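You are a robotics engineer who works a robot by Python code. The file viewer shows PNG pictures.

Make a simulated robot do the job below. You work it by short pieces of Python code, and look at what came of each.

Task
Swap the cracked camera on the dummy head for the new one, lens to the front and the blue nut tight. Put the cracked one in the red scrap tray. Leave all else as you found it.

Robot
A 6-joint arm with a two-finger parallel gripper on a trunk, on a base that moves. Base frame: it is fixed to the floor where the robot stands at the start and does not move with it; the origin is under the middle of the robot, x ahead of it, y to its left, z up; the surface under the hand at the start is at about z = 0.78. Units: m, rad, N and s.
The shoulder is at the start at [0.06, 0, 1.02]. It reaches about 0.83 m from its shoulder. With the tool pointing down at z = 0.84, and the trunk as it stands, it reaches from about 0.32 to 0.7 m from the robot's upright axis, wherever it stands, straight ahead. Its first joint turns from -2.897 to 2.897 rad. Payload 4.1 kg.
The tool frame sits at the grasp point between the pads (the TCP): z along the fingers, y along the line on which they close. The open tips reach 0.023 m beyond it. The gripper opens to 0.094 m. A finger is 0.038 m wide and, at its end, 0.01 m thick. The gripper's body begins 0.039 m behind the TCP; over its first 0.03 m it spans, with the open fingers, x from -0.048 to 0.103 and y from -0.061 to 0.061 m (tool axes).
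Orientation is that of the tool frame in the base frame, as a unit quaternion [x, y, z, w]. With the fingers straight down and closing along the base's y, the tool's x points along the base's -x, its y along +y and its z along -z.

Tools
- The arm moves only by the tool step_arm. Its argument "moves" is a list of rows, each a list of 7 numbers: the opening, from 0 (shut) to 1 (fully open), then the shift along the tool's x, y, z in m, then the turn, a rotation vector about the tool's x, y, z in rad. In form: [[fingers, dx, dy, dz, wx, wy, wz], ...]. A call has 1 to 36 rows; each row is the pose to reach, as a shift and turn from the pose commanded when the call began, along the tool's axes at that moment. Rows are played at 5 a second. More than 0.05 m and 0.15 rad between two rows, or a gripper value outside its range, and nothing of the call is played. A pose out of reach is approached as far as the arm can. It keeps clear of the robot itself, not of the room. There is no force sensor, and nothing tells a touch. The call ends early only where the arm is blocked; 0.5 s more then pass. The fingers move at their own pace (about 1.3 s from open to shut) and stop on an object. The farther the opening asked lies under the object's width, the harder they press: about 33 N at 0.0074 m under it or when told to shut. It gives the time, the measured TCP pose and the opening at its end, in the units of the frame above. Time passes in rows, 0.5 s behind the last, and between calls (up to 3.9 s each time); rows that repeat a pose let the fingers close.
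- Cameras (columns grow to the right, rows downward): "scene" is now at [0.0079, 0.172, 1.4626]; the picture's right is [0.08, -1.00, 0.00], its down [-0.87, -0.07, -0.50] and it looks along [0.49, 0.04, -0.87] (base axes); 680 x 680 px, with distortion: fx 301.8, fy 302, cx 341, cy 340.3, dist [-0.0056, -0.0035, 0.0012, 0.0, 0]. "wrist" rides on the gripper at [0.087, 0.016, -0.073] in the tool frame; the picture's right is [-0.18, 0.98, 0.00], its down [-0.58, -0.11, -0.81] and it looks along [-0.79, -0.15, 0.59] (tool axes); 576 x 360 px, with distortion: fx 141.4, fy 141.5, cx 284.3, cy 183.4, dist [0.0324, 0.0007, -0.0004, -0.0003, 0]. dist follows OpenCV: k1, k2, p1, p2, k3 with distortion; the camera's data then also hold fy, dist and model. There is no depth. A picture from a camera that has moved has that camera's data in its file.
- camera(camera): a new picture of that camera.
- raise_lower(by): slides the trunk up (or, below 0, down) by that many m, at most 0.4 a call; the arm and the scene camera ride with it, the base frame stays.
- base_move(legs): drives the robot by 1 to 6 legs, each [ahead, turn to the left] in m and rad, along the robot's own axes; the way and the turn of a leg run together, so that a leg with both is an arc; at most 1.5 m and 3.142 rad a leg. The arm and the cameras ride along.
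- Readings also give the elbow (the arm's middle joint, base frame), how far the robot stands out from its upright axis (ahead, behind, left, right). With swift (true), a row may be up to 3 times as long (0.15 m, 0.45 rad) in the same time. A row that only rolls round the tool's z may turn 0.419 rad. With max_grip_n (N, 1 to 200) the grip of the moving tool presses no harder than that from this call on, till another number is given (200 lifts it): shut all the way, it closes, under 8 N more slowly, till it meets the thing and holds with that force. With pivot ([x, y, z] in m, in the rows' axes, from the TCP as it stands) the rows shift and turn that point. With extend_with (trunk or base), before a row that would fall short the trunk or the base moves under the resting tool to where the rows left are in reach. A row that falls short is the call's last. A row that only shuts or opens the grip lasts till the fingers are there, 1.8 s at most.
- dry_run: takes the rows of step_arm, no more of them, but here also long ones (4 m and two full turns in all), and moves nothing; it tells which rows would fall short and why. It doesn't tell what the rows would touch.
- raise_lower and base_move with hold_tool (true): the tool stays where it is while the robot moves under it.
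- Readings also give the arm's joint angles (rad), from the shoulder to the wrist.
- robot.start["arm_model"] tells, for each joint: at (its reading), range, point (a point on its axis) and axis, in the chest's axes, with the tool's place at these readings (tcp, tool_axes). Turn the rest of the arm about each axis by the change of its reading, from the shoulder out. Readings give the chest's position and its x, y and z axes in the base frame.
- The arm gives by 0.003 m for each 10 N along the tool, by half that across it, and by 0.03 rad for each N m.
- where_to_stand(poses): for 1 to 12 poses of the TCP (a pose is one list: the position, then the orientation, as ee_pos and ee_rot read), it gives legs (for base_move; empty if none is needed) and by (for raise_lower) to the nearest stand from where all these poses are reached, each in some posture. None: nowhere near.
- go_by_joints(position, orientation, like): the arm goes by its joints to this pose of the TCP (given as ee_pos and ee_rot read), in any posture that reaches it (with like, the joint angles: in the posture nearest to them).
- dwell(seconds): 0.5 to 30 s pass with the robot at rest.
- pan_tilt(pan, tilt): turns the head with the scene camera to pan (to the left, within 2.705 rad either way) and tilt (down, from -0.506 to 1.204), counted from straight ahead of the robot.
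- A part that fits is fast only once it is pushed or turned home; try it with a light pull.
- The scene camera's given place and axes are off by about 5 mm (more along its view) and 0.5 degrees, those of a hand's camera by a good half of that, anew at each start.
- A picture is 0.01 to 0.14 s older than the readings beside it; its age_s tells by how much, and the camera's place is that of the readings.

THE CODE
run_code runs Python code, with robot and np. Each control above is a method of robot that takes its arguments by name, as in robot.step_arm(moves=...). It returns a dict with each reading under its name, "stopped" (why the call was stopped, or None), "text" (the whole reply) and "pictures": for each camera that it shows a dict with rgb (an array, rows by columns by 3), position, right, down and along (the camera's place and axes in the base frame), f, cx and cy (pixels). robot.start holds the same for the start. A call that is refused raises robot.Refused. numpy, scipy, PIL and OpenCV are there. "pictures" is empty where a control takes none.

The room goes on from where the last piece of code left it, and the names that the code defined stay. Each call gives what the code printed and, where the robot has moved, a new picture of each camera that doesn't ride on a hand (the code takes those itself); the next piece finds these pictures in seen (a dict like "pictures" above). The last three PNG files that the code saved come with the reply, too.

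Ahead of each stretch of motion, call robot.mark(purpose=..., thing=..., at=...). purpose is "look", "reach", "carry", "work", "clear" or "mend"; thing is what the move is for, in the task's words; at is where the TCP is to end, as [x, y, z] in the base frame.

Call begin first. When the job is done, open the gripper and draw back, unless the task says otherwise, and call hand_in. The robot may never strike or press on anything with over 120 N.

Request:
begin()

```text
The code runs in /workdir/runs/start0.
clock: 0.0
ee_pos: [0.4191, -0.0994, 1.1836]
ee_rot: [-0.001, 1.0, 0.0, 0.001]
finger_gap: 0.0943
joint angles: [0.269, -0.007, 0.0, 1.6, 0.0, 1.546, -0.269]
elbow: [0.0959, -0.0074, 1.3341]
trunk travel left (down, up): [-0.45, 0.14]
robot x, y, heading: [0.0006, 0.0022, -0.002]
stands out: [0.466, 0.255, 0.283, 0.268]
chest position: [-0.0008, 0.0005, 1.0197]
chest axes: [[1.0, 0.0, 0.0], [0.0, 1.0, 0.0], [0.0, 0.0, 1.0]]
head pan, tilt: [0.082, 1.051]
at 0 s; pictures: scene
```

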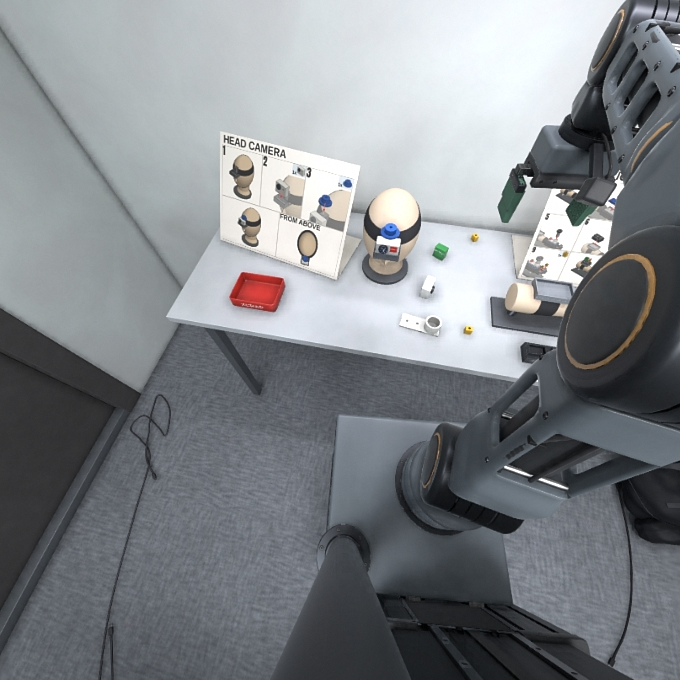

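```python
import cv2, json
from PIL import Image
print({k:v for k,v in robot.start.items() if k not in('pictures',)})
s=robot.start['pictures']['scene']
print({k:v for k,v in s.items() if k!='rgb'})
def crop(p,box,name,sc=4):
    im=Image.fromarray(p['rgb']).crop(box); im=im.resize((int(im.width*sc),int(im.height*sc)),Image.LANCZOS); im.save(name)
crop(s,(205,120,375,290),'a.png',6)
crop(s,(345,170,515,350),'b.png',6)
w=robot.camera(camera='wrist')
print(w['text'])
w0=w['pictures']['wrist']
print({k:v for k,v in w0.items() if k!='rgb'})
crop(w0,(0,0,576,360),'c.png',2)
```

```text
{'stopped': None, 'text': 'clock: 0.0\nee_pos: [0.4191, -0.0994, 1.1836]\nee_rot: [-0.001, 1.0, 0.0, 0.001]\nfinger_gap: 0.0943\njoint angles: [0.269, -0.007, 0.0, 1.6, 0.0, 1.546, -0.269]\nelbow: [0.0959, -0.0074, 1.3341]\ntrunk travel left (down, up): [-0.45, 0.14]\nrobot x, y, heading: [0.0006, 0.0022, -0.002]\nstands out: [0.466, 0.255, 0.283, 0.268]\nchest position: [-0.0008, 0.0005, 1.0197]\nchest axes: [[1.0, 0.0, 0.0], [0.0, 1.0, 0.0], [0.0, 0.0, 1.0]]\nhead pan, tilt: [0.082, 1.051]', 'clock': 0.0, 'ee_pos': [0.4191, -0.0994, 1.1836], 'ee_rot': [-0.001, 1.0, 0.0, 0.001], 'finger_gap': 0.0943, 'joint angles': [0.269, -0.007, 0.0, 1.6, 0.0, 1.546, -0.269], 'elbow': [0.0959, -0.0074, 1.3341], 'trunk travel left (down, up)': [-0.45, 0.14], 'robot x, y, heading': [0.0006, 0.0022, -0.002], 'stands out': [0.466, 0.255, 0.283, 0.268], 'chest position': [-0.0008, 0.0005, 1.0197], 'chest axes': [[1.0, 0.0, 0.0], [0.0, 1.0, 0.0], [0.0, 0.0, 1.0]], 'head pan, tilt': [0.082, 1.051], 'arm_model': {'at': [0.26896, -0.00628, 0.0, 1.60099, -0.00017, 1.54689, -0.26896], 'range': [[-2.86234, 2.86234], [-1.46608, 2.05949], [0.0, 0.0], [0.03491, 2.56563], [-2.86234, 2.86234], [-2.00713, 2.00713], [-3.00197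, 3.00197]], 'point': [[0.06, 0.0, -0.1608], [0.06, 0.0, 0.0001], [0.0594, 0.0001, 0.0937], [0.0931, -0.0092, 0.3125], [0.1978, -0.038, 0.3461], [0.4185, -0.0989, 0.3406], [0.4185, -0.0989, 0.2706]], 'axis': [[0.0, 0.0, -1.0], [0.2658, 0.964, 0.0], [0.0, 0.0, 0.0], [0.2658, 0.964, 0.0], [0.9638, -0.2657, -0.0239], [0.2658, 0.964, -0.0001], [-0.0001, 0.0, -1.0]], 'slides': [False, False, False, False, False, False, False], 'tcp': [0.4185, -0.0989, 0.1636], 'tool_axes': [[-1.0, 0.0, 0.0001], [0.0, 1.0, 0.0], [-0.0001, 0.0, -1.0]]}}
{'position': array([0.0079, 0.172 , 1.4626]), 'right': array([ 0.0818, -0.9966,  0.    ]), 'down': array([-0.8651, -0.0711, -0.4965]), 'along': array([ 0.4949,  0.0406, -0.868 ]), 'f': 301.8, 'cx': 341.0, 'cy': 340.3, 'fy': 302.0, 'dist': array([-0.0056, -0.0035,  0.0012,  0.    ,  0.    ]), 'model': 'radial', 'age_s': 0.095}
taken
{'position': array([ 0.3301, -0.0845,  1.257 ]), 'right': array([ 1.848e-01,  9.828e-01, -5.000e-04]), 'down': array([ 0.5824, -0.109 ,  0.8056]), 'along': array([ 0.7916, -0.1492, -0.5925]), 'f': 141.4, 'cx': 284.3, 'cy': 183.4, 'fy': 141.5, 'dist': array([ 0.0324,  0.0007, -0.0004, -0.0003,  0.    ]), 'model': 'radial', 'age_s': 0.105}
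at 0 s; pictures: a.png, b.png, c.png
```

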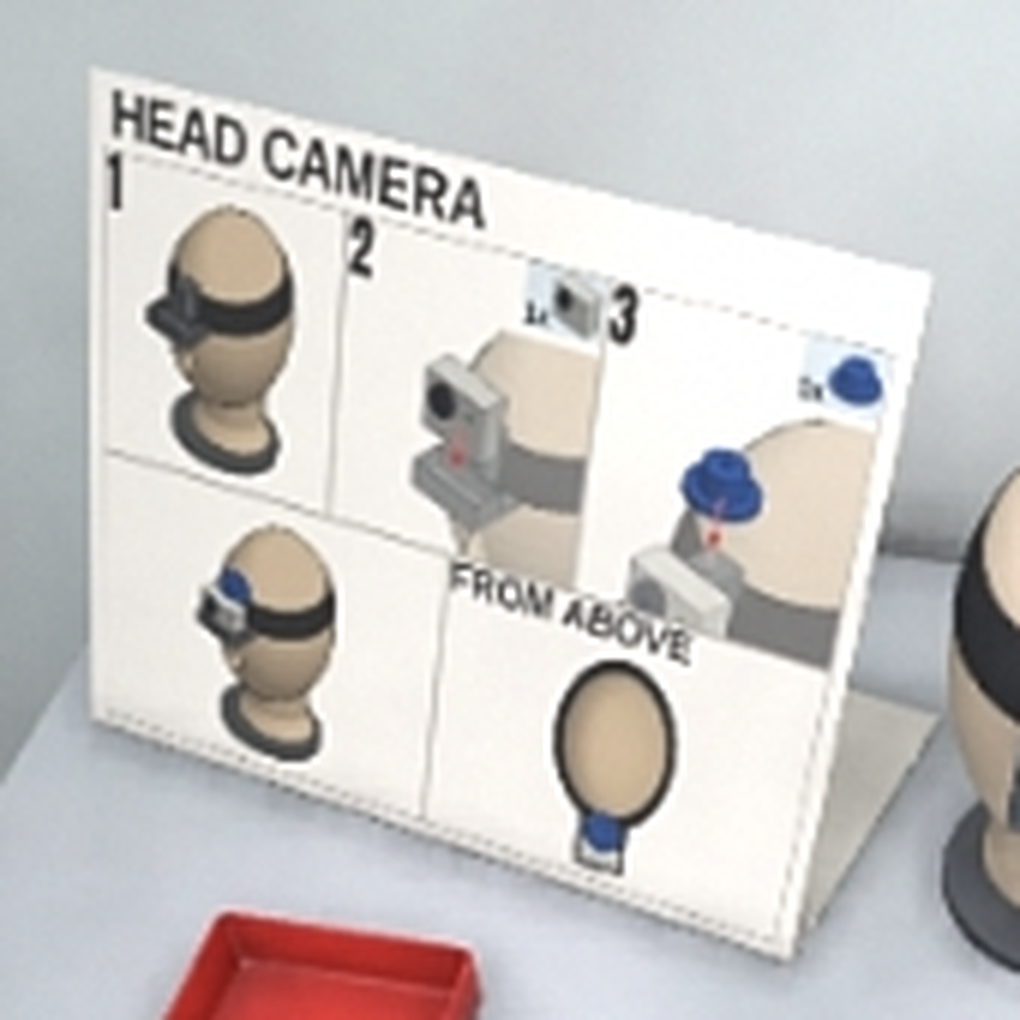

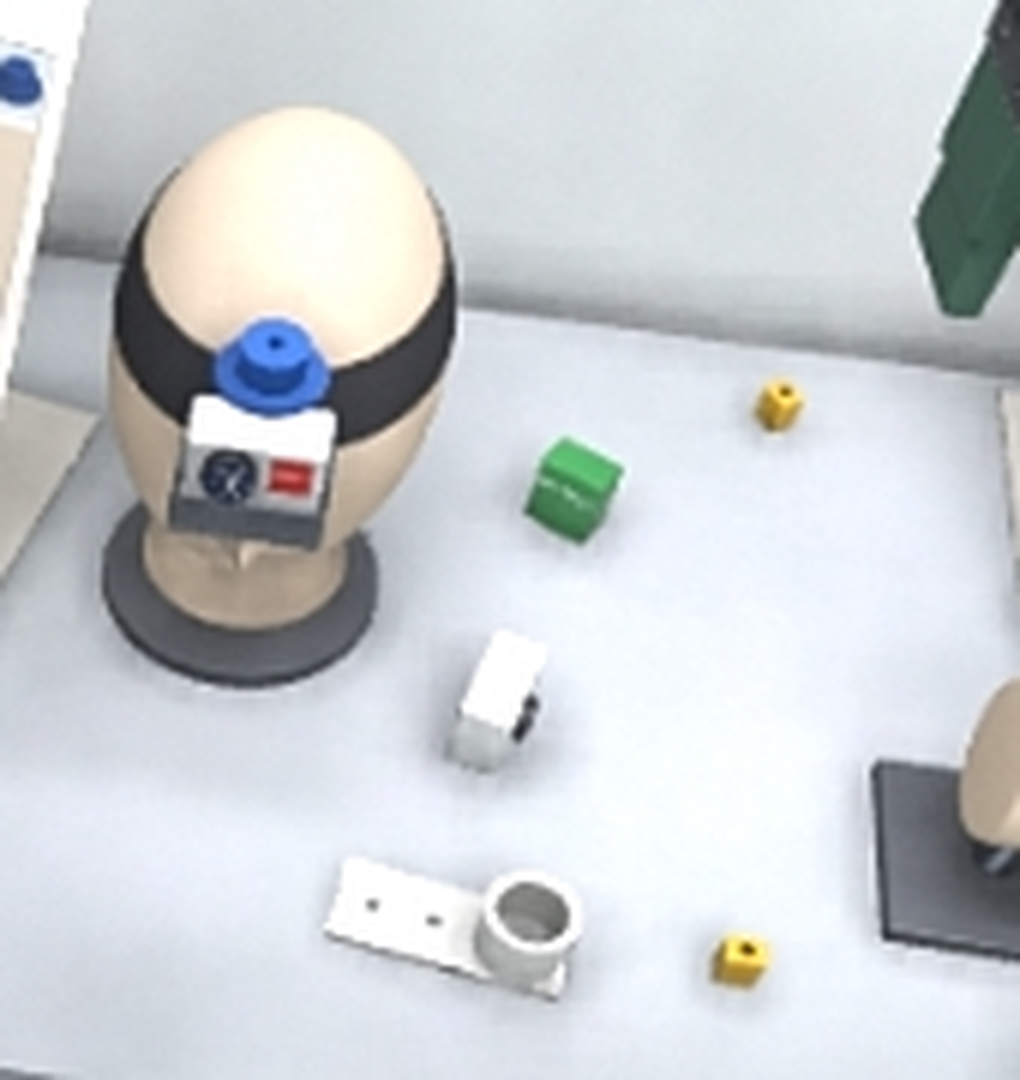

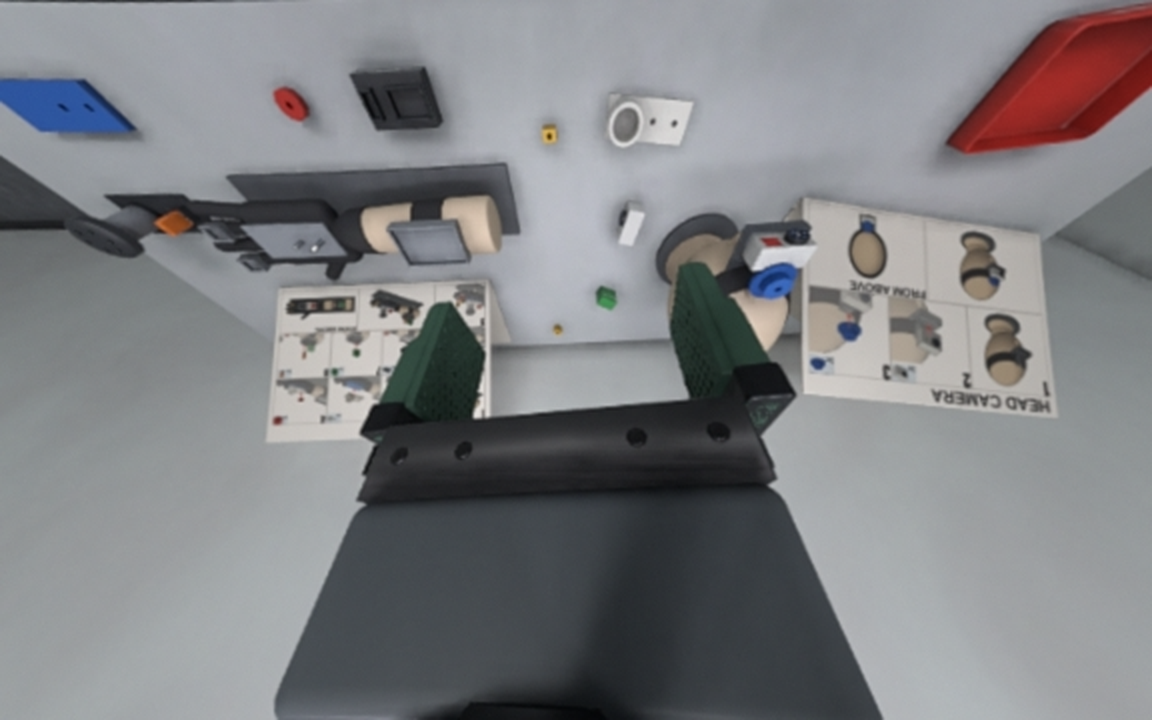

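```python
from scipy.spatial.transform import Rotation as R
def K(p): return np.array([[p['f'],0,p['cx']],[0,p['fy'],p['cy']],[0,0,1.]])
def Rm(p):
    M=np.array([p['right'],p['down'],p['along']]).T
    u,_,vt=np.linalg.svd(M); return u@vt
def ray(p,uv):
    n=cv2.undistortPointsIter(np.array([[uv]],float),K(p),np.array(p['dist']),None,None,(3,100,1e-9))[0,0]
    d=Rm(p)@np.array([n[0],n[1],1]); return np.array(p['position']),d/np.linalg.norm(d)
def onz(p,uv,z):
    o,d=ray(p,uv); return o+d*(z-o[2])/d[2]
def proj(p,X):
    X=np.atleast_2d(np.array(X,float)); c=(X-p['position'])@Rm(p)
    return cv2.projectPoints(c,np.zeros(3),np.zeros(3),K(p),np.array(p['dist']))[0][:,0]
def tri(obs):
    A=np.zeros((3,3));b=np.zeros(3)
    for p,uv in obs:
        o,d=ray(p,uv);M=np.eye(3)-np.outer(d,d);A+=M;b+=M@o
    X=np.linalg.solve(A,b)
    return X,[np.round(proj(p,X)[0]-uv,2) for p,uv in obs]
def zoom(p,box,name,sc=10,pts=None,grid=10,gain=1,lines=None):
    x0,y0,x1,y1=box
    a=p['rgb'][y0:y1,x0:x1]
    if gain!=1: a=(255*(a/255.)**(1/gain)).astype(np.uint8)
    im=cv2.resize(a,None,fx=sc,fy=sc,interpolation=cv2.INTER_CUBIC)
    f=lambda u,v:(int(round((u-x0+.5)*sc-.5)),int(round((v-y0+.5)*sc-.5)))
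    if grid:
        for u in range((x0//grid+1)*grid,x1,grid):
            X=f(u,0)[0]; cv2.line(im,(X,0),(X,10),(255,0,255),1); cv2.putText(im,str(u),(X-12,22),0,.4,(255,0,255),1)
            for v in range((y0//grid+1)*grid,y1,grid): cv2.circle(im,f(u,v),1,(255,0,255),-1)
        for v in range((y0//grid+1)*grid,y1,grid):
            Y=f(0,v)[1]; cv2.line(im,(0,Y),(10,Y),(255,0,255),1); cv2.putText(im,str(v),(12,Y+4),0,.4,(255,0,255),1)
    if pts is not None:
        for u,v in pts: cv2.drawMarker(im,f(u,v),(0,255,0),cv2.MARKER_CROSS,9,1)
    if lines is not None:
        for L in lines:
            cv2.polylines(im,[np.array([f(u,v) for u,v in L],np.int32)],False,(0,255,0),1,cv2.LINE_AA)
    Image.fromarray(im).save(name)
s0=s
zoom(s0,(360,210,420,275),'a.png',16)
zoom(w0,(350,95,420,165),'b.png',14)
zoom(w0,(265,35,355,175),'c.png',8)
```

```text
at 0 s; pictures: a.png, b.png, c.png
```

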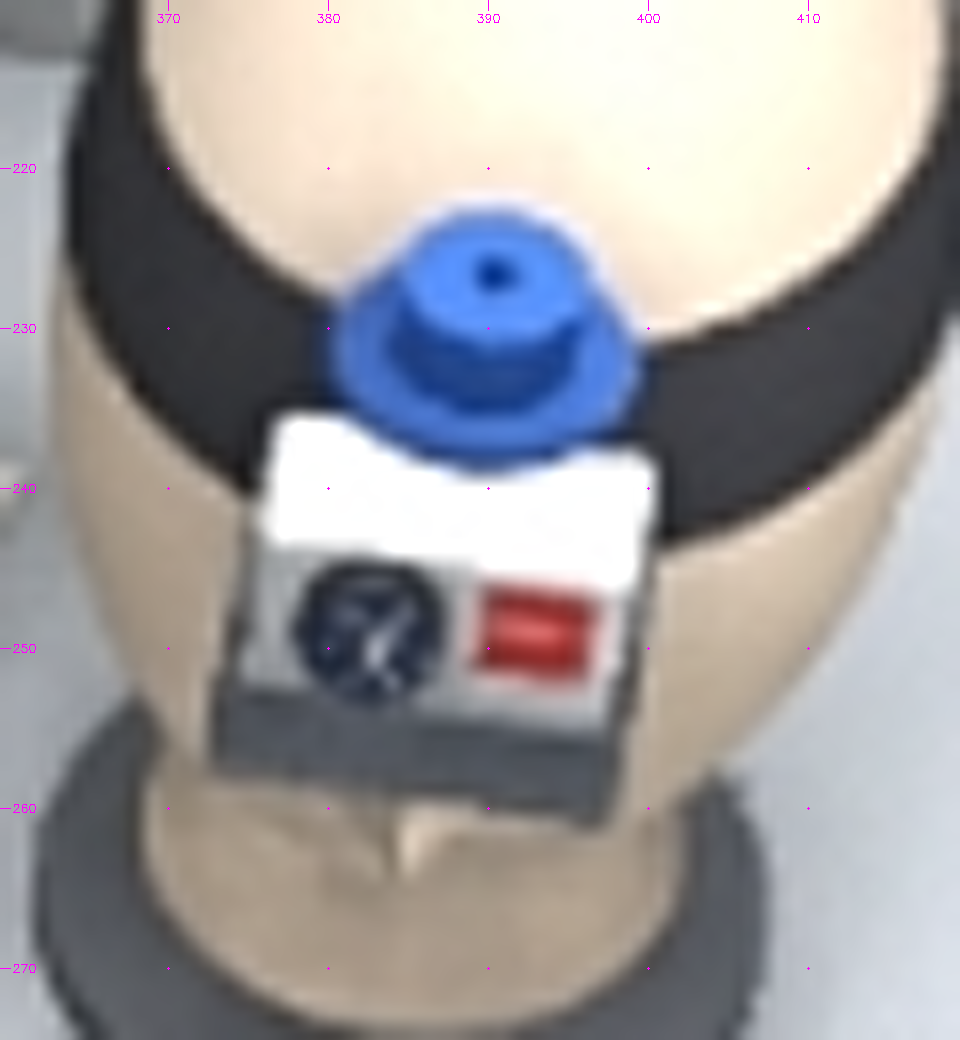

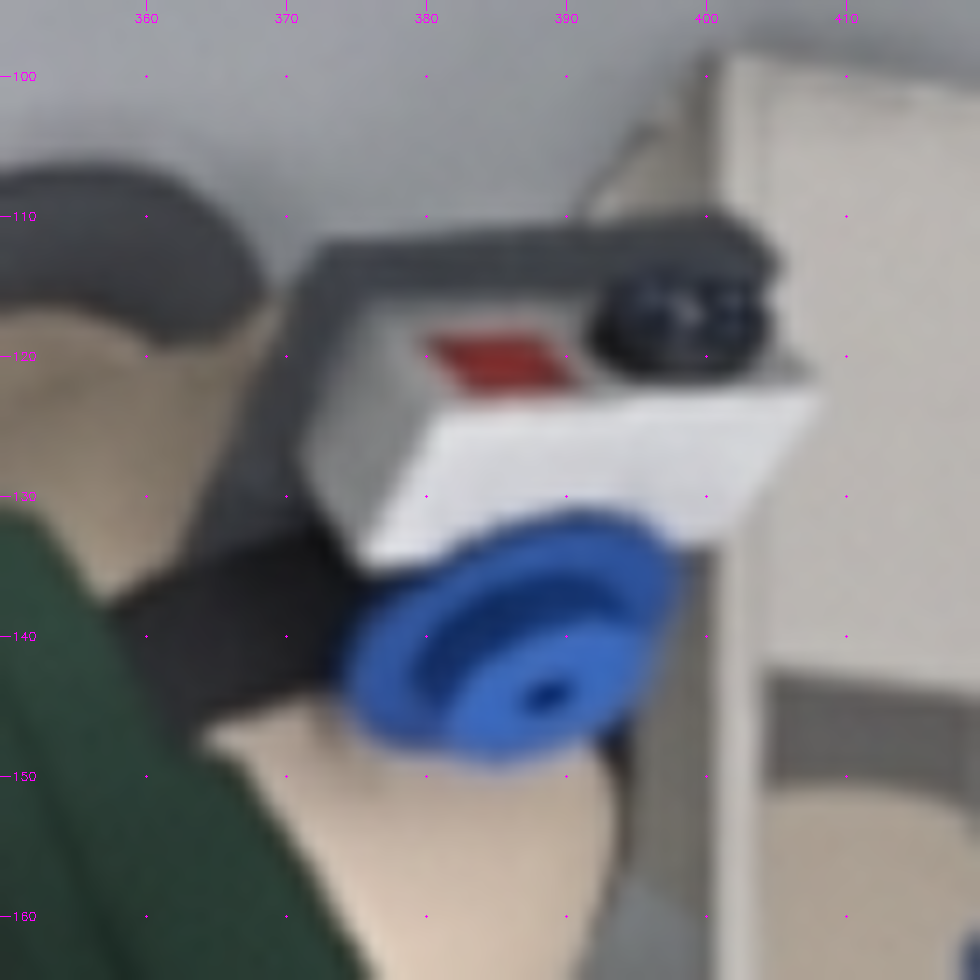

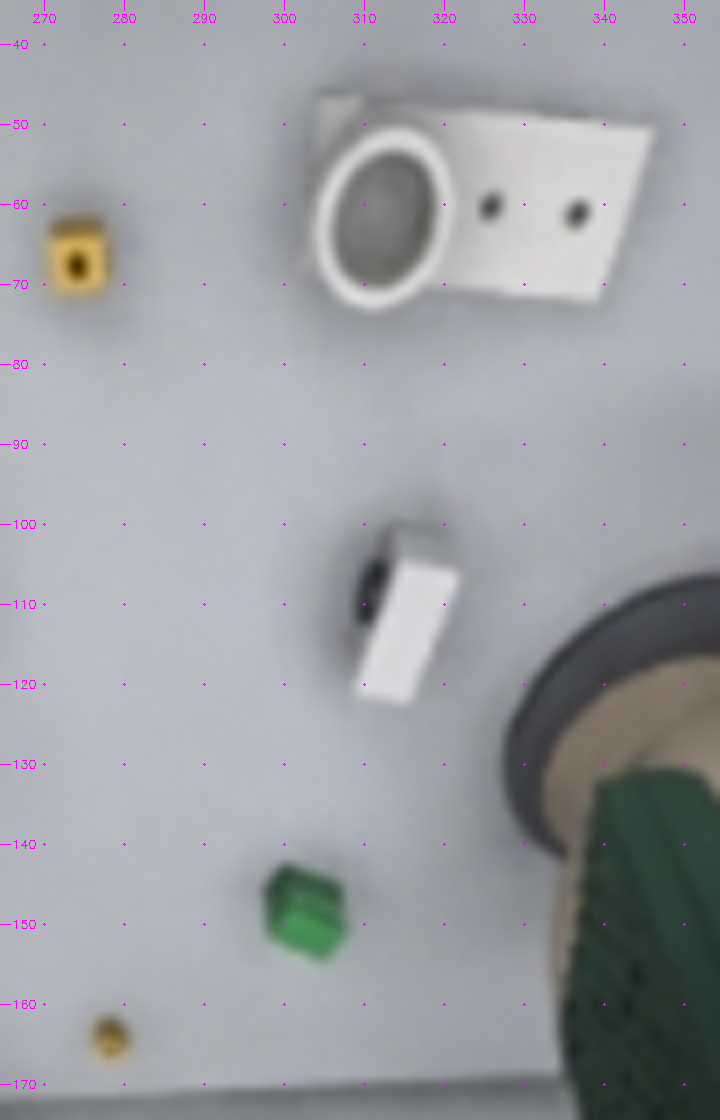

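```python
zoom(s0,(395,235,480,345),'a.png',10)
zoom(s0,(220,260,300,320),'b.png',12)
for n,a,b in [('nut top',(390.3,226.6),(388.5,144.3)),
 ('cam top FL',(375.7,243.4),(408.3,122.2)),('cam top FR',(399.2,246.2),(380.7,123.7)),('cam top BR',(400.5,238),(375.3,135.3)),('cam top BL',(376.8,235.2),(401.5,133.5)),
 ('lens',(382.5,249.3),(398.6,116.8)),('shelf bot FR',(397.3,261.2),(372.5,111.8)),('shelf bot FL',(372.7,257.7),(401,109.7)),
 ('yellow',(469.2,327.8),(274.1,67.7)),('hole1',(406.7,320.4),(336.6,61.2)),('hole2',(416.8,322.8),(325.8,60.3)),('yel2',(475.3,234.8),(278.3,164.6))]:
    X,e=tri([(s0,a),(w0,b)]);print(n,X.round(4),e)
```

```text
nut top [0.5783 0.1063 0.9962] [array([0.05, 0.49]), array([0.14, 0.45])]
cam top FL [0.5428 0.1367 0.9773] [array([0.06, 0.37]), array([0.13, 0.38])]
cam top FR [0.5356 0.0835 0.9781] [array([0.19, 0.91]), array([0.36, 0.91])]
cam top BR [0.5618 0.0805 0.9794] [array([0.1 , 0.64]), array([0.22, 0.59])]
cam top BL [0.5684 0.1349 0.9785] [array([0.05, 0.38]), array([0.12, 0.36])]
lens [0.5339 0.1197 0.9678] [array([0.18, 0.85]), array([0.33, 0.87])]
shelf bot FR [0.5318 0.0808 0.9356] [array([0.25, 0.84]), array([0.38, 0.83])]
shelf bot FL [0.5388 0.1394 0.9359] [array([0.14, 0.58]), array([0.23, 0.59])]
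yellow [ 0.4493 -0.13    0.797 ] [array([1.4 , 1.06]), array([1.52, 1.1 ])]
hole1 [0.4719 0.0295 0.7781] [array([0.67, 0.95]), array([0.77, 1.04])]
hole2 [0.4647 0.0023 0.7797] [array([0.92, 1.16]), array([1.05, 1.27])]
yel2 [ 0.8228 -0.2033  0.7777] [array([0.68, 1.97]), array([0.79, 1.15])]
at 0 s; pictures: a.png, b.png
```

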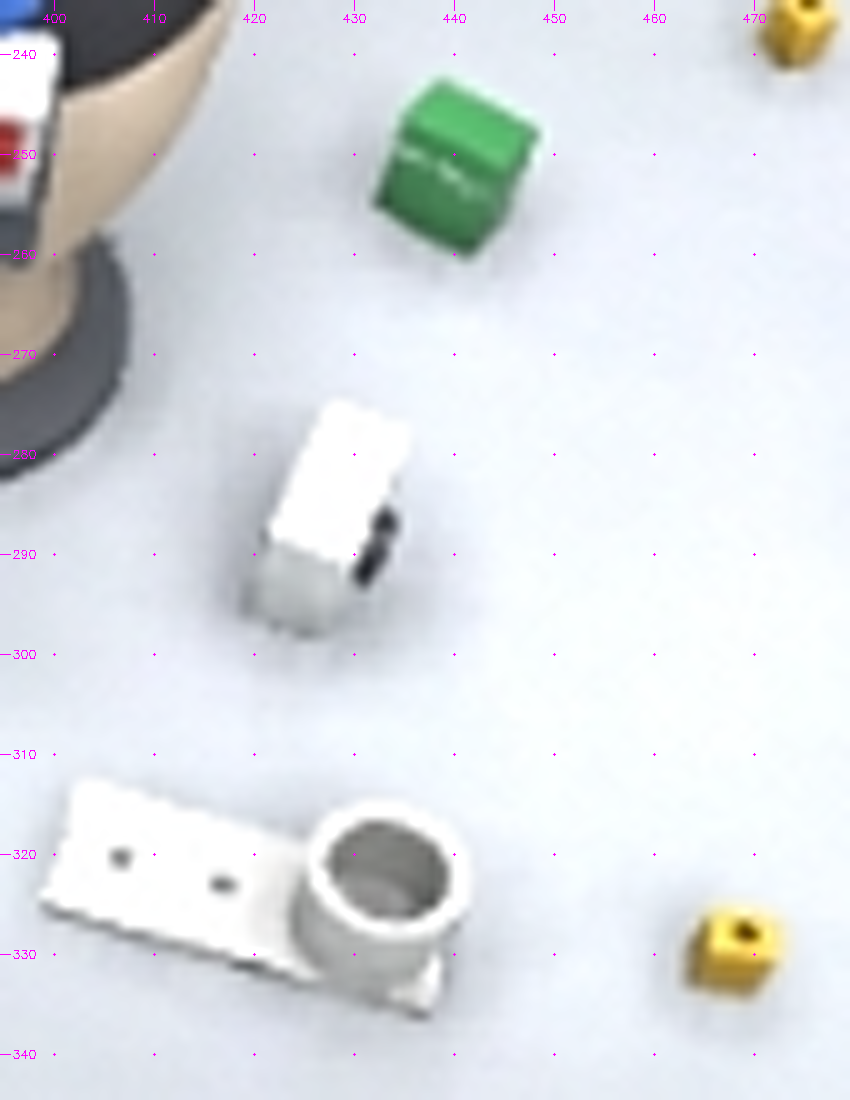

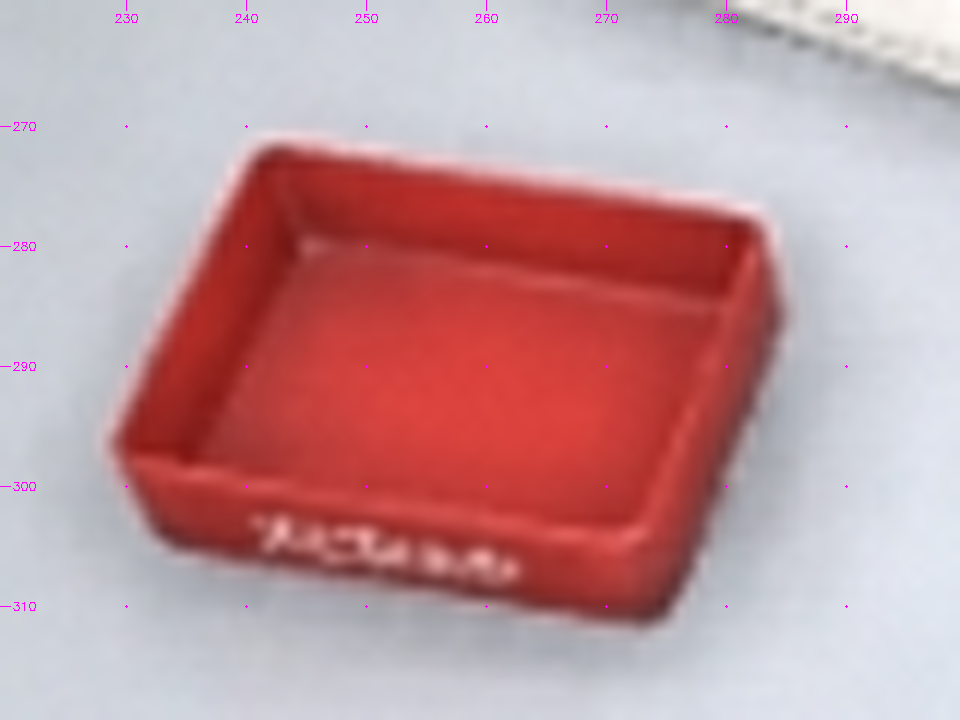

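```python
zoom(s0,(345,180,435,290),'a.png',9)
zoom(w0,(320,90,420,190),'b.png',10)
zoom(w0,(395,90,535,215),'c.png',8)
for n,a,b in [('card TR',(359.5,165.5),(402,197)),('card TL',(220,131.5),(528.5,208)),('card BR',(336.5,279),(401,98.5)),('card BL',(220,240),(520,117))]:
    X,e=tri([(s0,a),(w0,b)]);print(n,X.round(4),e)
for n,a,b in [('new top near L',(421.6,287.6),(321.9,105.9)),('near R',(429.2,290.7),(314.2,104.4)),('far R',(436,277.5),(308.7,121.2)),('far L',(428,274.2),(315.7,122.5))]:
    X,e=tri([(s0,a),(w0,b)]);print(n,X.round(4),e)
for uv in [(241.3,271.3),(283,277.3),(273.5,304.5),(228.5,297)]: print(onz(s0,uv,0.81))
```

```text
card TR [0.7507 0.187  1.0363] [array([ 0.15, -1.11]), array([-0.08, -0.82])]
card TL [0.8878 0.5779 1.0345] [array([-0.05, -1.3 ]), array([-0.2 , -0.99])]
card BR [0.604  0.2337 0.777 ] [array([0.19, 0.59]), array([0.22, 0.54])]
card BL [0.7457 0.6282 0.7771] [array([-0.27, -1.25]), array([-0.25, -1.15])]
new top near L [ 0.5631 -0.0086  0.8081] [array([0.72, 1.29]), array([0.82, 1.11])]
near R [ 0.5567 -0.0306  0.8041] [array([0.92, 1.46]), array([1.01, 1.25])]
far R [ 0.6041 -0.0508  0.8082] [array([0.57, 1.06]), array([0.63, 0.83])]
far L [ 0.6119 -0.0281  0.8107] [array([0.55, 1.15]), array([0.63, 0.9 ])]
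[0.58403531 0.50650278 0.81      ]
[0.57132823 0.38305331 0.81      ]
[0.47511111 0.39147051 0.81      ]
[0.49014826 0.51837653 0.81      ]
at 0 s; pictures: a.png, b.png, c.png
```

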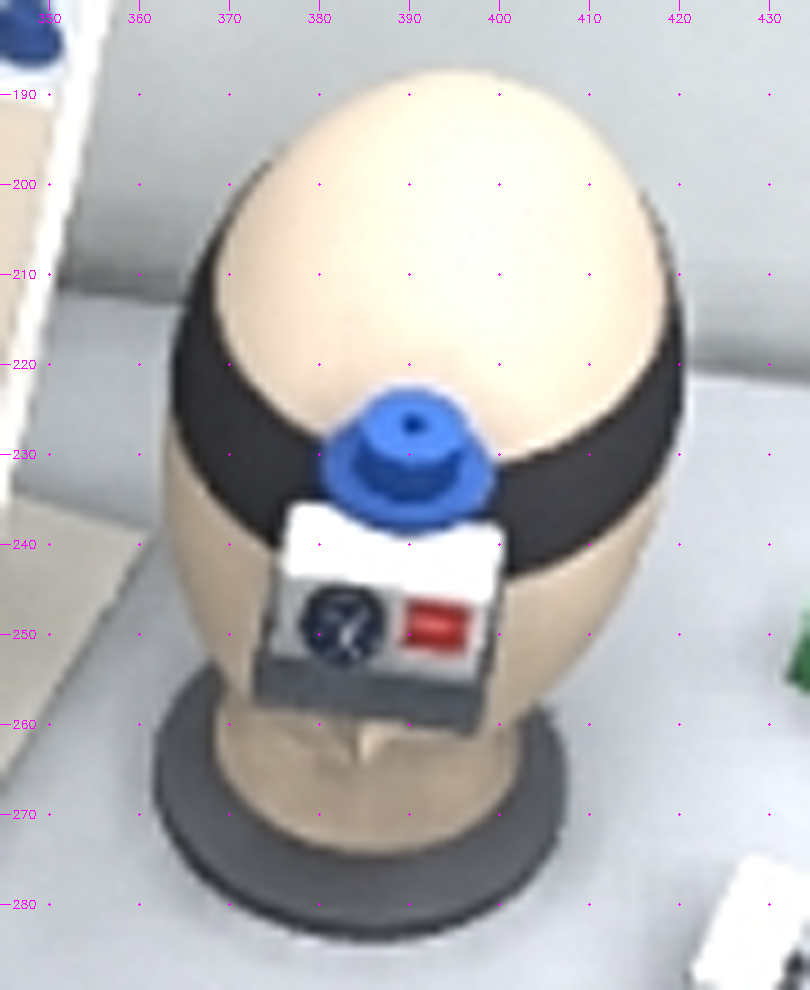

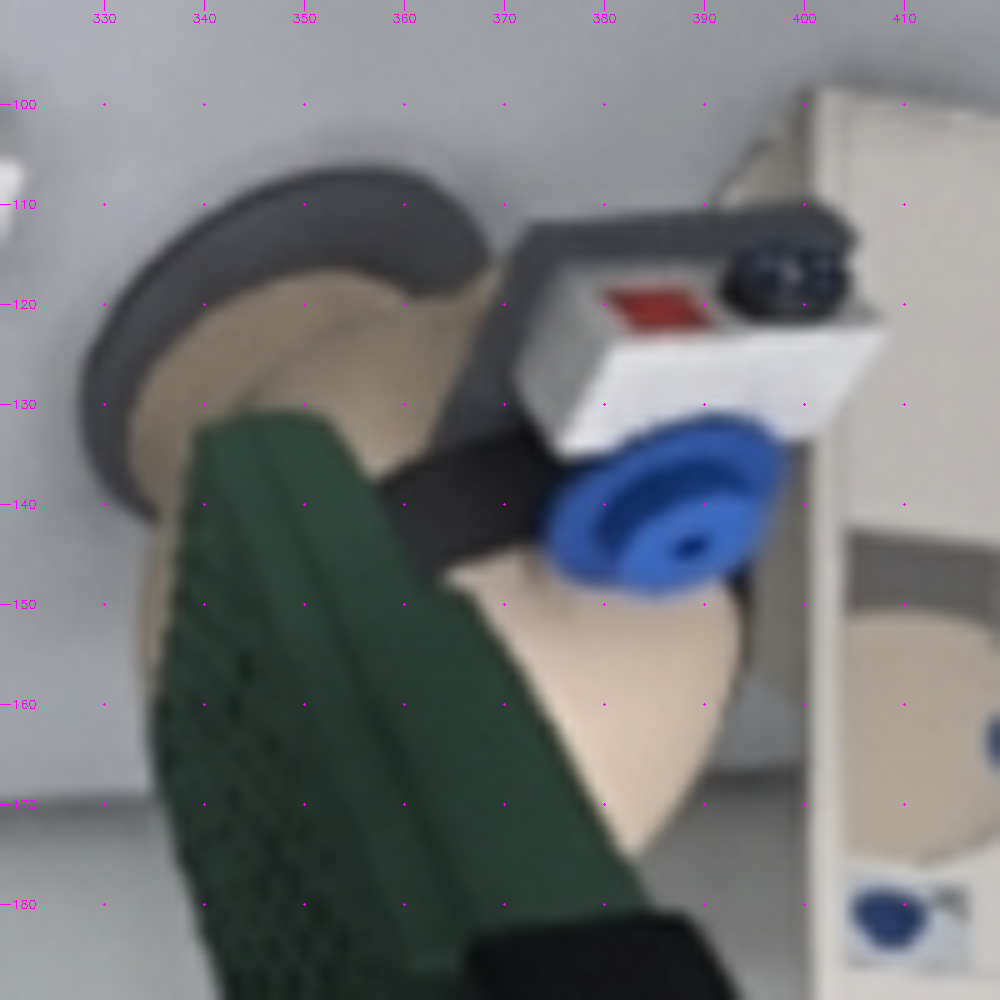

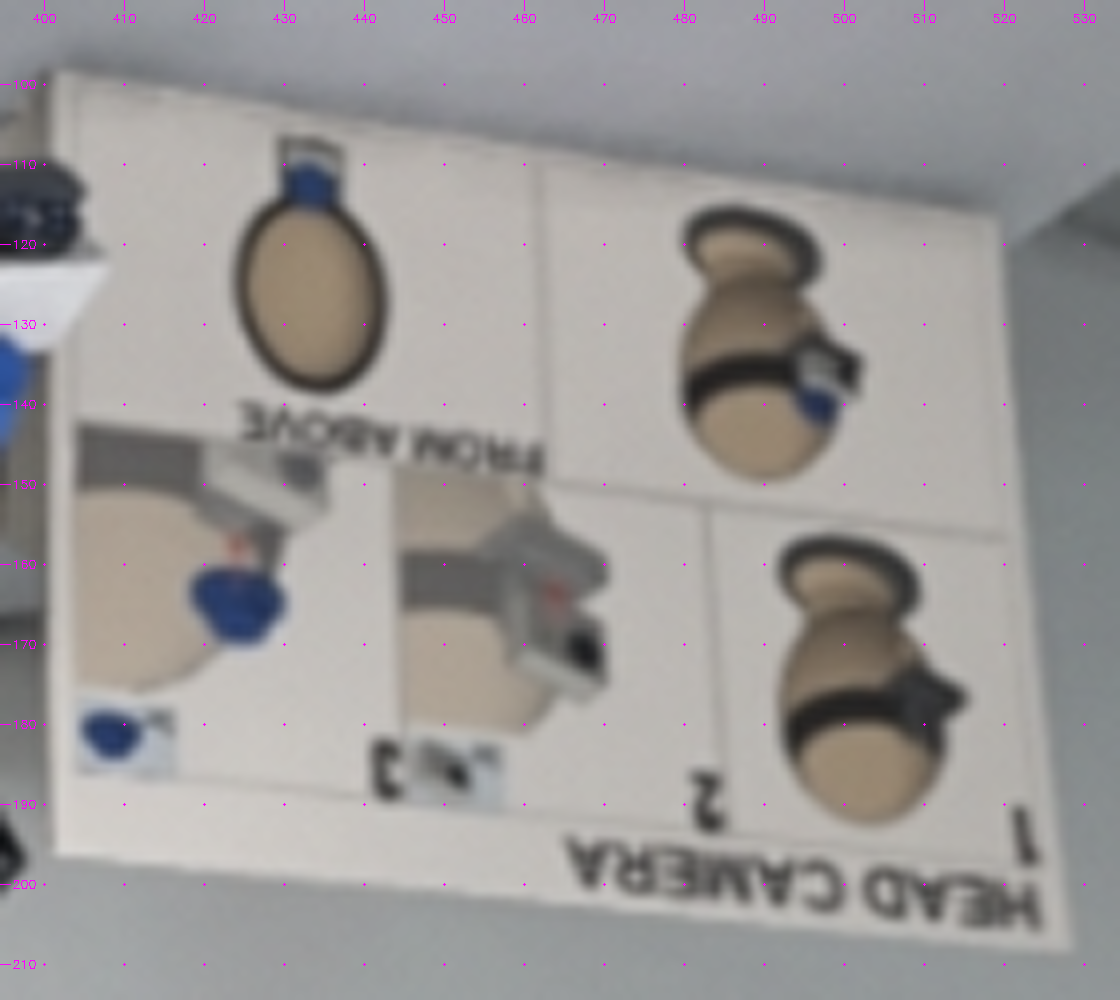

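```python
from scipy.optimize import least_squares
def circfit(obs,x0,fixz=None):
    def res(v):
        r=[]
        z=v[3] if fixz is None else fixz
        for p,pts in obs:
            for uv in pts:
                X=onz(p,uv,z); r.append(np.hypot(X[0]-v[0],X[1]-v[1])-v[2])
        return np.array(r)*1000
    o=least_squares(res,x0,x_scale=.01); return o.x,o.fun.round(2)
print('base',circfit([(s0,[(361.6,265),(365,275),(373,281),(386,283),(398,280),(405.5,273),(407.4,266),(404,259),(365,256.5)])],[.66,.09,.07],0.786))
sil=[(s0,[(395,187.2),(385,189.5),(378,195),(405,189.5),(412,196),(416.5,204),(362.6,232),(364,242),(368,251),(416,239),(411,249),(404,257)]),(w0,[(393.3,152),(392,160),(388,169),(384,174),(333.7,150),(335,142),(334.5,158)])]
def res(v):
    c=v[:3];ax=v[3:6];Rz=R.from_euler('z',-0.13).as_matrix();r=[]
    for p,pts in sil:
        for uv in pts:
            o,d=ray(p,uv);o=(Rz.T@(o-c))/ax;d=(Rz.T@d)/ax;d/=np.linalg.norm(d)
            r.append((np.linalg.norm(np.cross(o,d))-1)*80)
    r.append((v[0]-0.66)*100)
    return r
o=least_squares(res,[.66,.09,.93,.09,.07,.1],x_scale=.01);print(o.x,np.round(o.fun,1))
print('band top front',[onz(s0,(380,228.5),z).round(3) for z in (.96,.97,.98)])
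print('flange',circfit([(s0,[(380.3,231),(382,235),(389.5,238),(397,236),(399.5,232.5)]),(w0,[(374,143),(376,138),(382,133.5),(391,131),(396.5,133),(398,137),(377,147.3)])],[.578,.106,.02,.985]))
print('knob',circfit([(s0,[(384.6,227),(390,222.5),(396.3,227),(390,231)]),(w0,[(381.3,146),(385,149.3),(392,147),(396,141),(392,139),(385,141.3)])],[.578,.106,.02,.985]))
```

```text
base (array([0.66220627, 0.09547237, 0.06846983]), array([-0.75,  1.14,  1.75, -1.04, -1.52, -0.57,  1.64,  0.18, -0.83]))
[0.67850224 0.0936745  0.91084495 0.08176066 0.07469631 0.10421168] [ 0.4  0.5 -1.   0.7 -0.4 -0.9 -0.2 -0.4 -1.5 -1.6 -1.1 -0.8  2.5  1.
 -0.4 -1.1  1.5  3.1 -0.5  1.9]
band top front [array([0.615, 0.126, 0.96 ]), array([0.603, 0.127, 0.97 ]), array([0.591, 0.128, 0.98 ])]
flange (array([0.57697297, 0.10478918, 0.02234797, 0.98199497]), array([ 0.66, -1.33, -4.1 , -3.67, -0.69,  0.7 ,  3.16,  3.02,  1.65,
        0.19,  1.46, -1.05]))
knob (array([0.57766937, 0.10555733, 0.01404192, 0.99641087]), array([-0.23,  1.94, -1.21, -1.28, -0.12, -0.92, -0.42, -0.02,  0.78,
        1.48]))
at 0 s; pictures: none, as the robot has not moved
```

```python
from scipy.spatial.transform import Slerp
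R0=R.from_quat([0,1,0,0])
def ori(yaw): return R.from_euler('z',yaw)*R0
cmd={'p':np.array([0.4188,-0.0991,1.1835]),'yaw':0.0,'g':1.0}
GAP=0.0943
log=[]
def rows_from(path):
    Rc=ori(cmd['yaw']); rows=[]
    for p,yaw,g in path:
        d=Rc.inv().apply(np.array(p)-cmd['p'])
        rows.append([float(np.clip(g,0,1)),*map(float,d),0.,0.,float(-(yaw-cmd['yaw']))])
    return rows
def show(r):
    q=R.from_quat(r['ee_rot']); e=(q*ori(cmd['yaw']).inv()).as_rotvec()
    print('t',r['clock'],'stopped',r['stopped'],'pos',r['ee_pos'],'d(mm)',((np.array(r['ee_pos'])-cmd['p'])*1000).round(1),'yaw',round(cmd['yaw'],3),'roterr',e.round(3),'gap',r['finger_gap'],'q',r['joint angles'],'chest',r['chest position'])
def play(path,**kw):
    global last
    r=robot.step_arm(moves=rows_from(path),**kw)
    p,yaw,g=path[-1]; cmd.update(p=np.array(p,float),yaw=yaw,g=g)
    last=r; log.append((dict(cmd),r['ee_pos'],r['ee_rot'],r['finger_gap'],r['joint angles'])); show(r)
    if r['stopped']: print(r['text'])
    return r
def plan(wps,v=0.04,w=0.14,blend=0.25,nmin=2):
    # smooth path through waypoints (pos,yaw,grip), corners rounded, eased at both ends
    P=np.array([[*cmd['p'],cmd['yaw'],cmd['g']]]+[[*p,y,g] for p,y,g in wps],float)
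    for _ in range(4 if (len(P)>2 and blend) else 0):
        Q=[P[0]]
        for i in range(len(P)-1):
            if i>0: Q.append(P[i]+(P[i+1]-P[i])*blend)
            if i<len(P)-2: Q.append(P[i+1]+(P[i]-P[i+1])*blend)
        Q.append(P[-1]); P=np.array(Q)
    D=np.diff(P,axis=0); c=np.maximum(np.maximum(np.linalg.norm(D[:,:3],axis=1)/v,abs(D[:,3])/w),1e-6)
    S=np.r_[0,np.cumsum(c)]; n=max(nmin,int(np.ceil(S[-1]+1.5)))
    vel=np.minimum(1,np.minimum(np.arange(1,n+1),np.arange(n,0,-1))/2.5)
    while vel.sum()<S[-1]:
        n+=1; vel=np.minimum(1,np.minimum(np.arange(1,n+1),np.arange(n,0,-1))/2.5)
    t=np.cumsum(vel)/vel.sum()*S[-1]
    Z=np.array([np.interp(t,S,P[:,k]) for k in range(5)]).T
    return [(z[:3],z[3],z[4]) for z in Z]
def go(wps,v=0.04,w=0.14,blend=0.25,**kw): return play(plan(wps,v,w,blend),**kw)
W={}
def wpic(name):
    r=robot.camera(camera='wrist'); p=r['pictures']['wrist']; p['cmd']=dict(cmd); p['ee']=(np.array(last['ee_pos']),np.array(last['ee_rot'])); W[name]=p
    Rt=R.from_quat(last['ee_rot']); print(name,'cam in tool',Rt.inv().apply(p['position']-last['ee_pos']).round(4),Rt.inv().apply(p['along']).round(4),Rt.inv().apply(p['right']).round(4))
    return p
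last=robot.start; w0['cmd']=dict(cmd); w0['ee']=(np.array(last['ee_pos']),np.array(last['ee_rot'])); W['w0']=w0
robot.mark(purpose='reach',thing='blue nut',at=[0.578,0.106,1.007])
go([((0.555,0.085,1.085),-0.35,0.7)])
w1=wpic('w1'); crop(w1,(0,0,576,360),'a.png',2)
c=proj(w1,[.56,.106,.975])[0].astype(int); zoom(w1,(c[0]-60,max(0,c[1]-55),c[0]+60,c[1]+65),'b.png',8)
```

```text
t 2.7 stopped None pos [0.5546, 0.0852, 1.0833] d(mm) [-0.4  0.2 -1.7] yaw -0.35 roterr [ 0.002 -0.    -0.002] gap 0.0653 q [-0.168, 0.433, 0.0, 1.326, 0.003, 1.384, 0.518] chest [-0.0006, 0.0005, 1.0197]
w1 cam in tool [ 0.088   0.0148 -0.0728] [-0.7914 -0.1486  0.5929] [-1.839e-01  9.829e-01  7.000e-04]
at 3 s; pictures: scene, a.png, b.png
```

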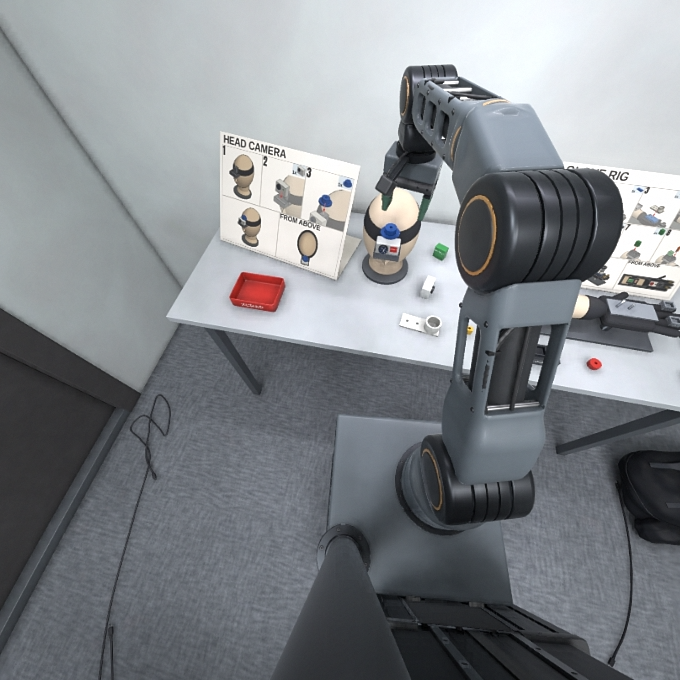

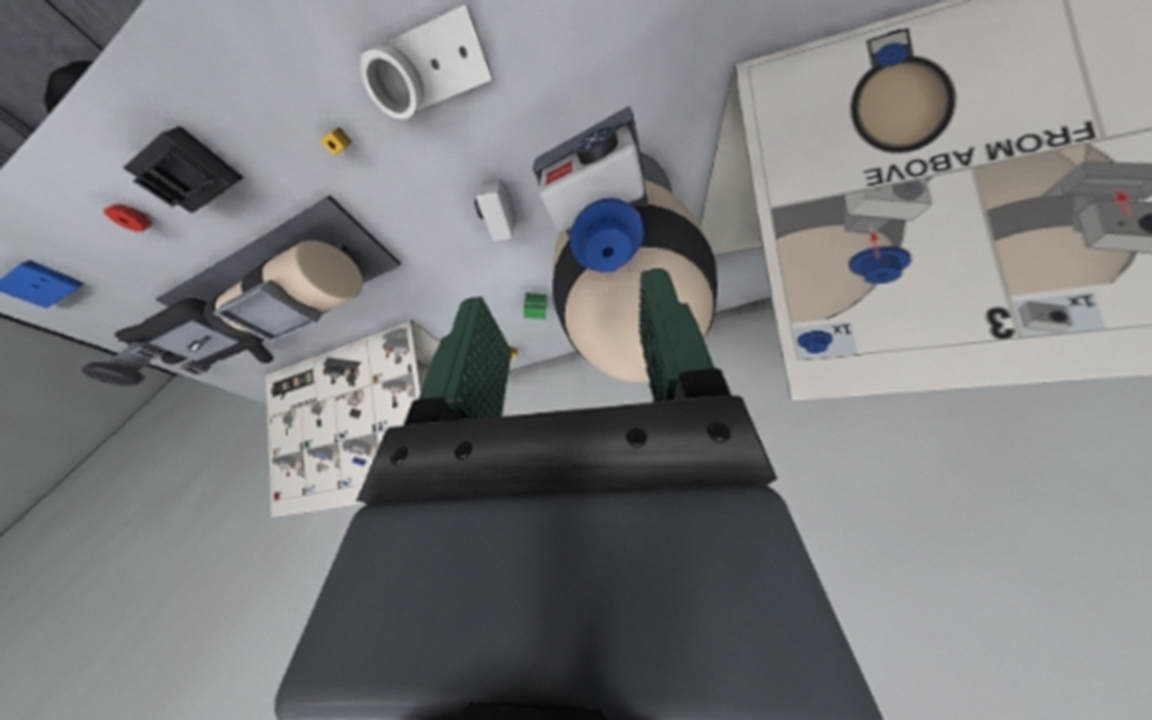

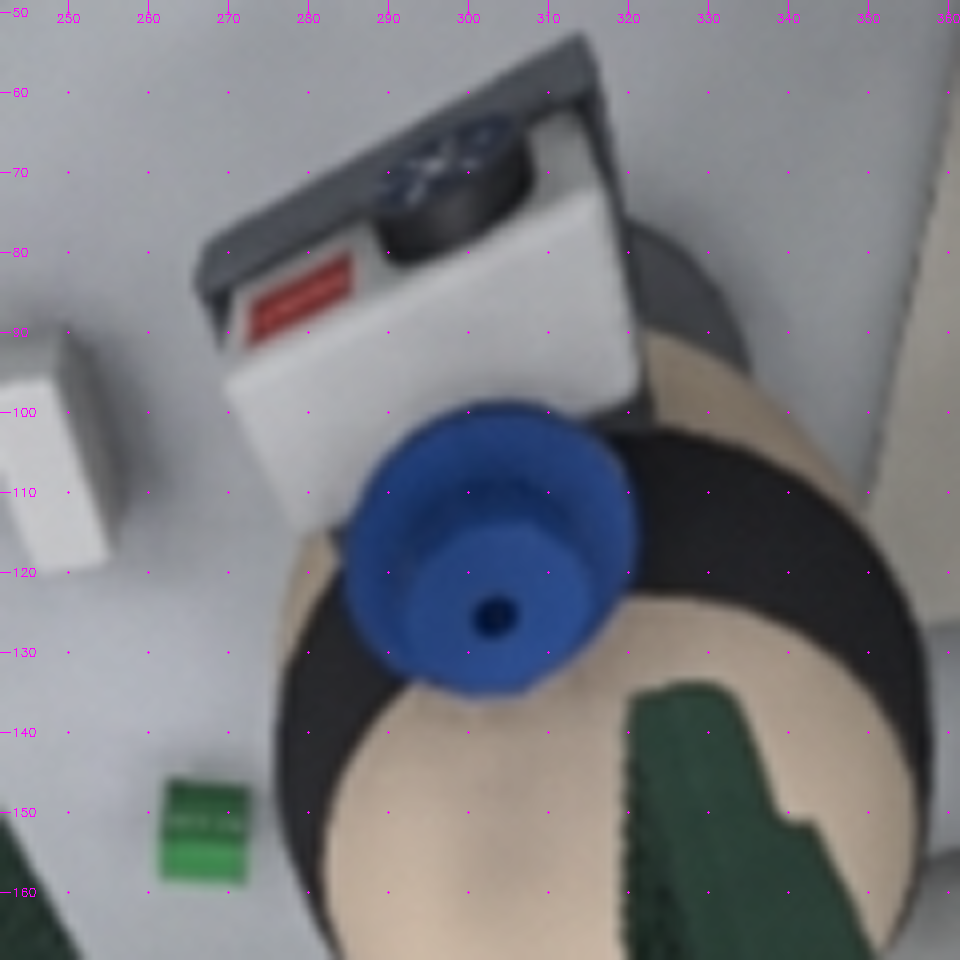

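```python
a=w1['rgb'][0:205,370:576][::-1,::-1]
Image.fromarray(cv2.resize((255*(a/255.)**1.0).astype(np.uint8),None,fx=6,fy=6,interpolation=cv2.INTER_CUBIC)).save('a.png')
s1=seen['scene']
print({k:v for k,v in s1.items() if k!='rgb'})
zoom(s1,(365,150,445,265),'b.png',9)
print(tri([(s0,(390.3,226.6)),(w0,(388.5,144.3)),(w1,(303.3,125.6))]))
print(tri([(w0,(388.5,144.3)),(w1,(303.3,125.6))]))
print(tri([(s0,(390.3,226.6)),(w1,(303.3,125.6))]))
```

```text
{'position': array([0.0083, 0.172 , 1.4626]), 'right': array([ 0.0818, -0.9966,  0.    ]), 'down': array([-0.8652, -0.0711, -0.4963]), 'along': array([ 0.4946,  0.0406, -0.8681]), 'f': 301.8, 'cx': 341.0, 'cy': 340.3, 'fy': 302.0, 'dist': array([-0.0056, -0.0035,  0.0012,  0.    ,  0.    ]), 'model': 'radial', 'age_s': 0.094}
(array([0.57197702, 0.10316645, 1.00124083]), [array([1.77, 0.64]), array([ 0.7 , -0.15]), array([ 2.85, -0.08])])
(array([0.56968514, 0.10040911, 1.00317464]), [array([ 0.09, -0.22]), array([0.04, 0.43])])
(array([0.5646038 , 0.10507567, 1.00963783]), [array([ 1.47, -0.26]), array([ 2.46, -1.9 ])])
at 3 s; pictures: a.png, b.png
```

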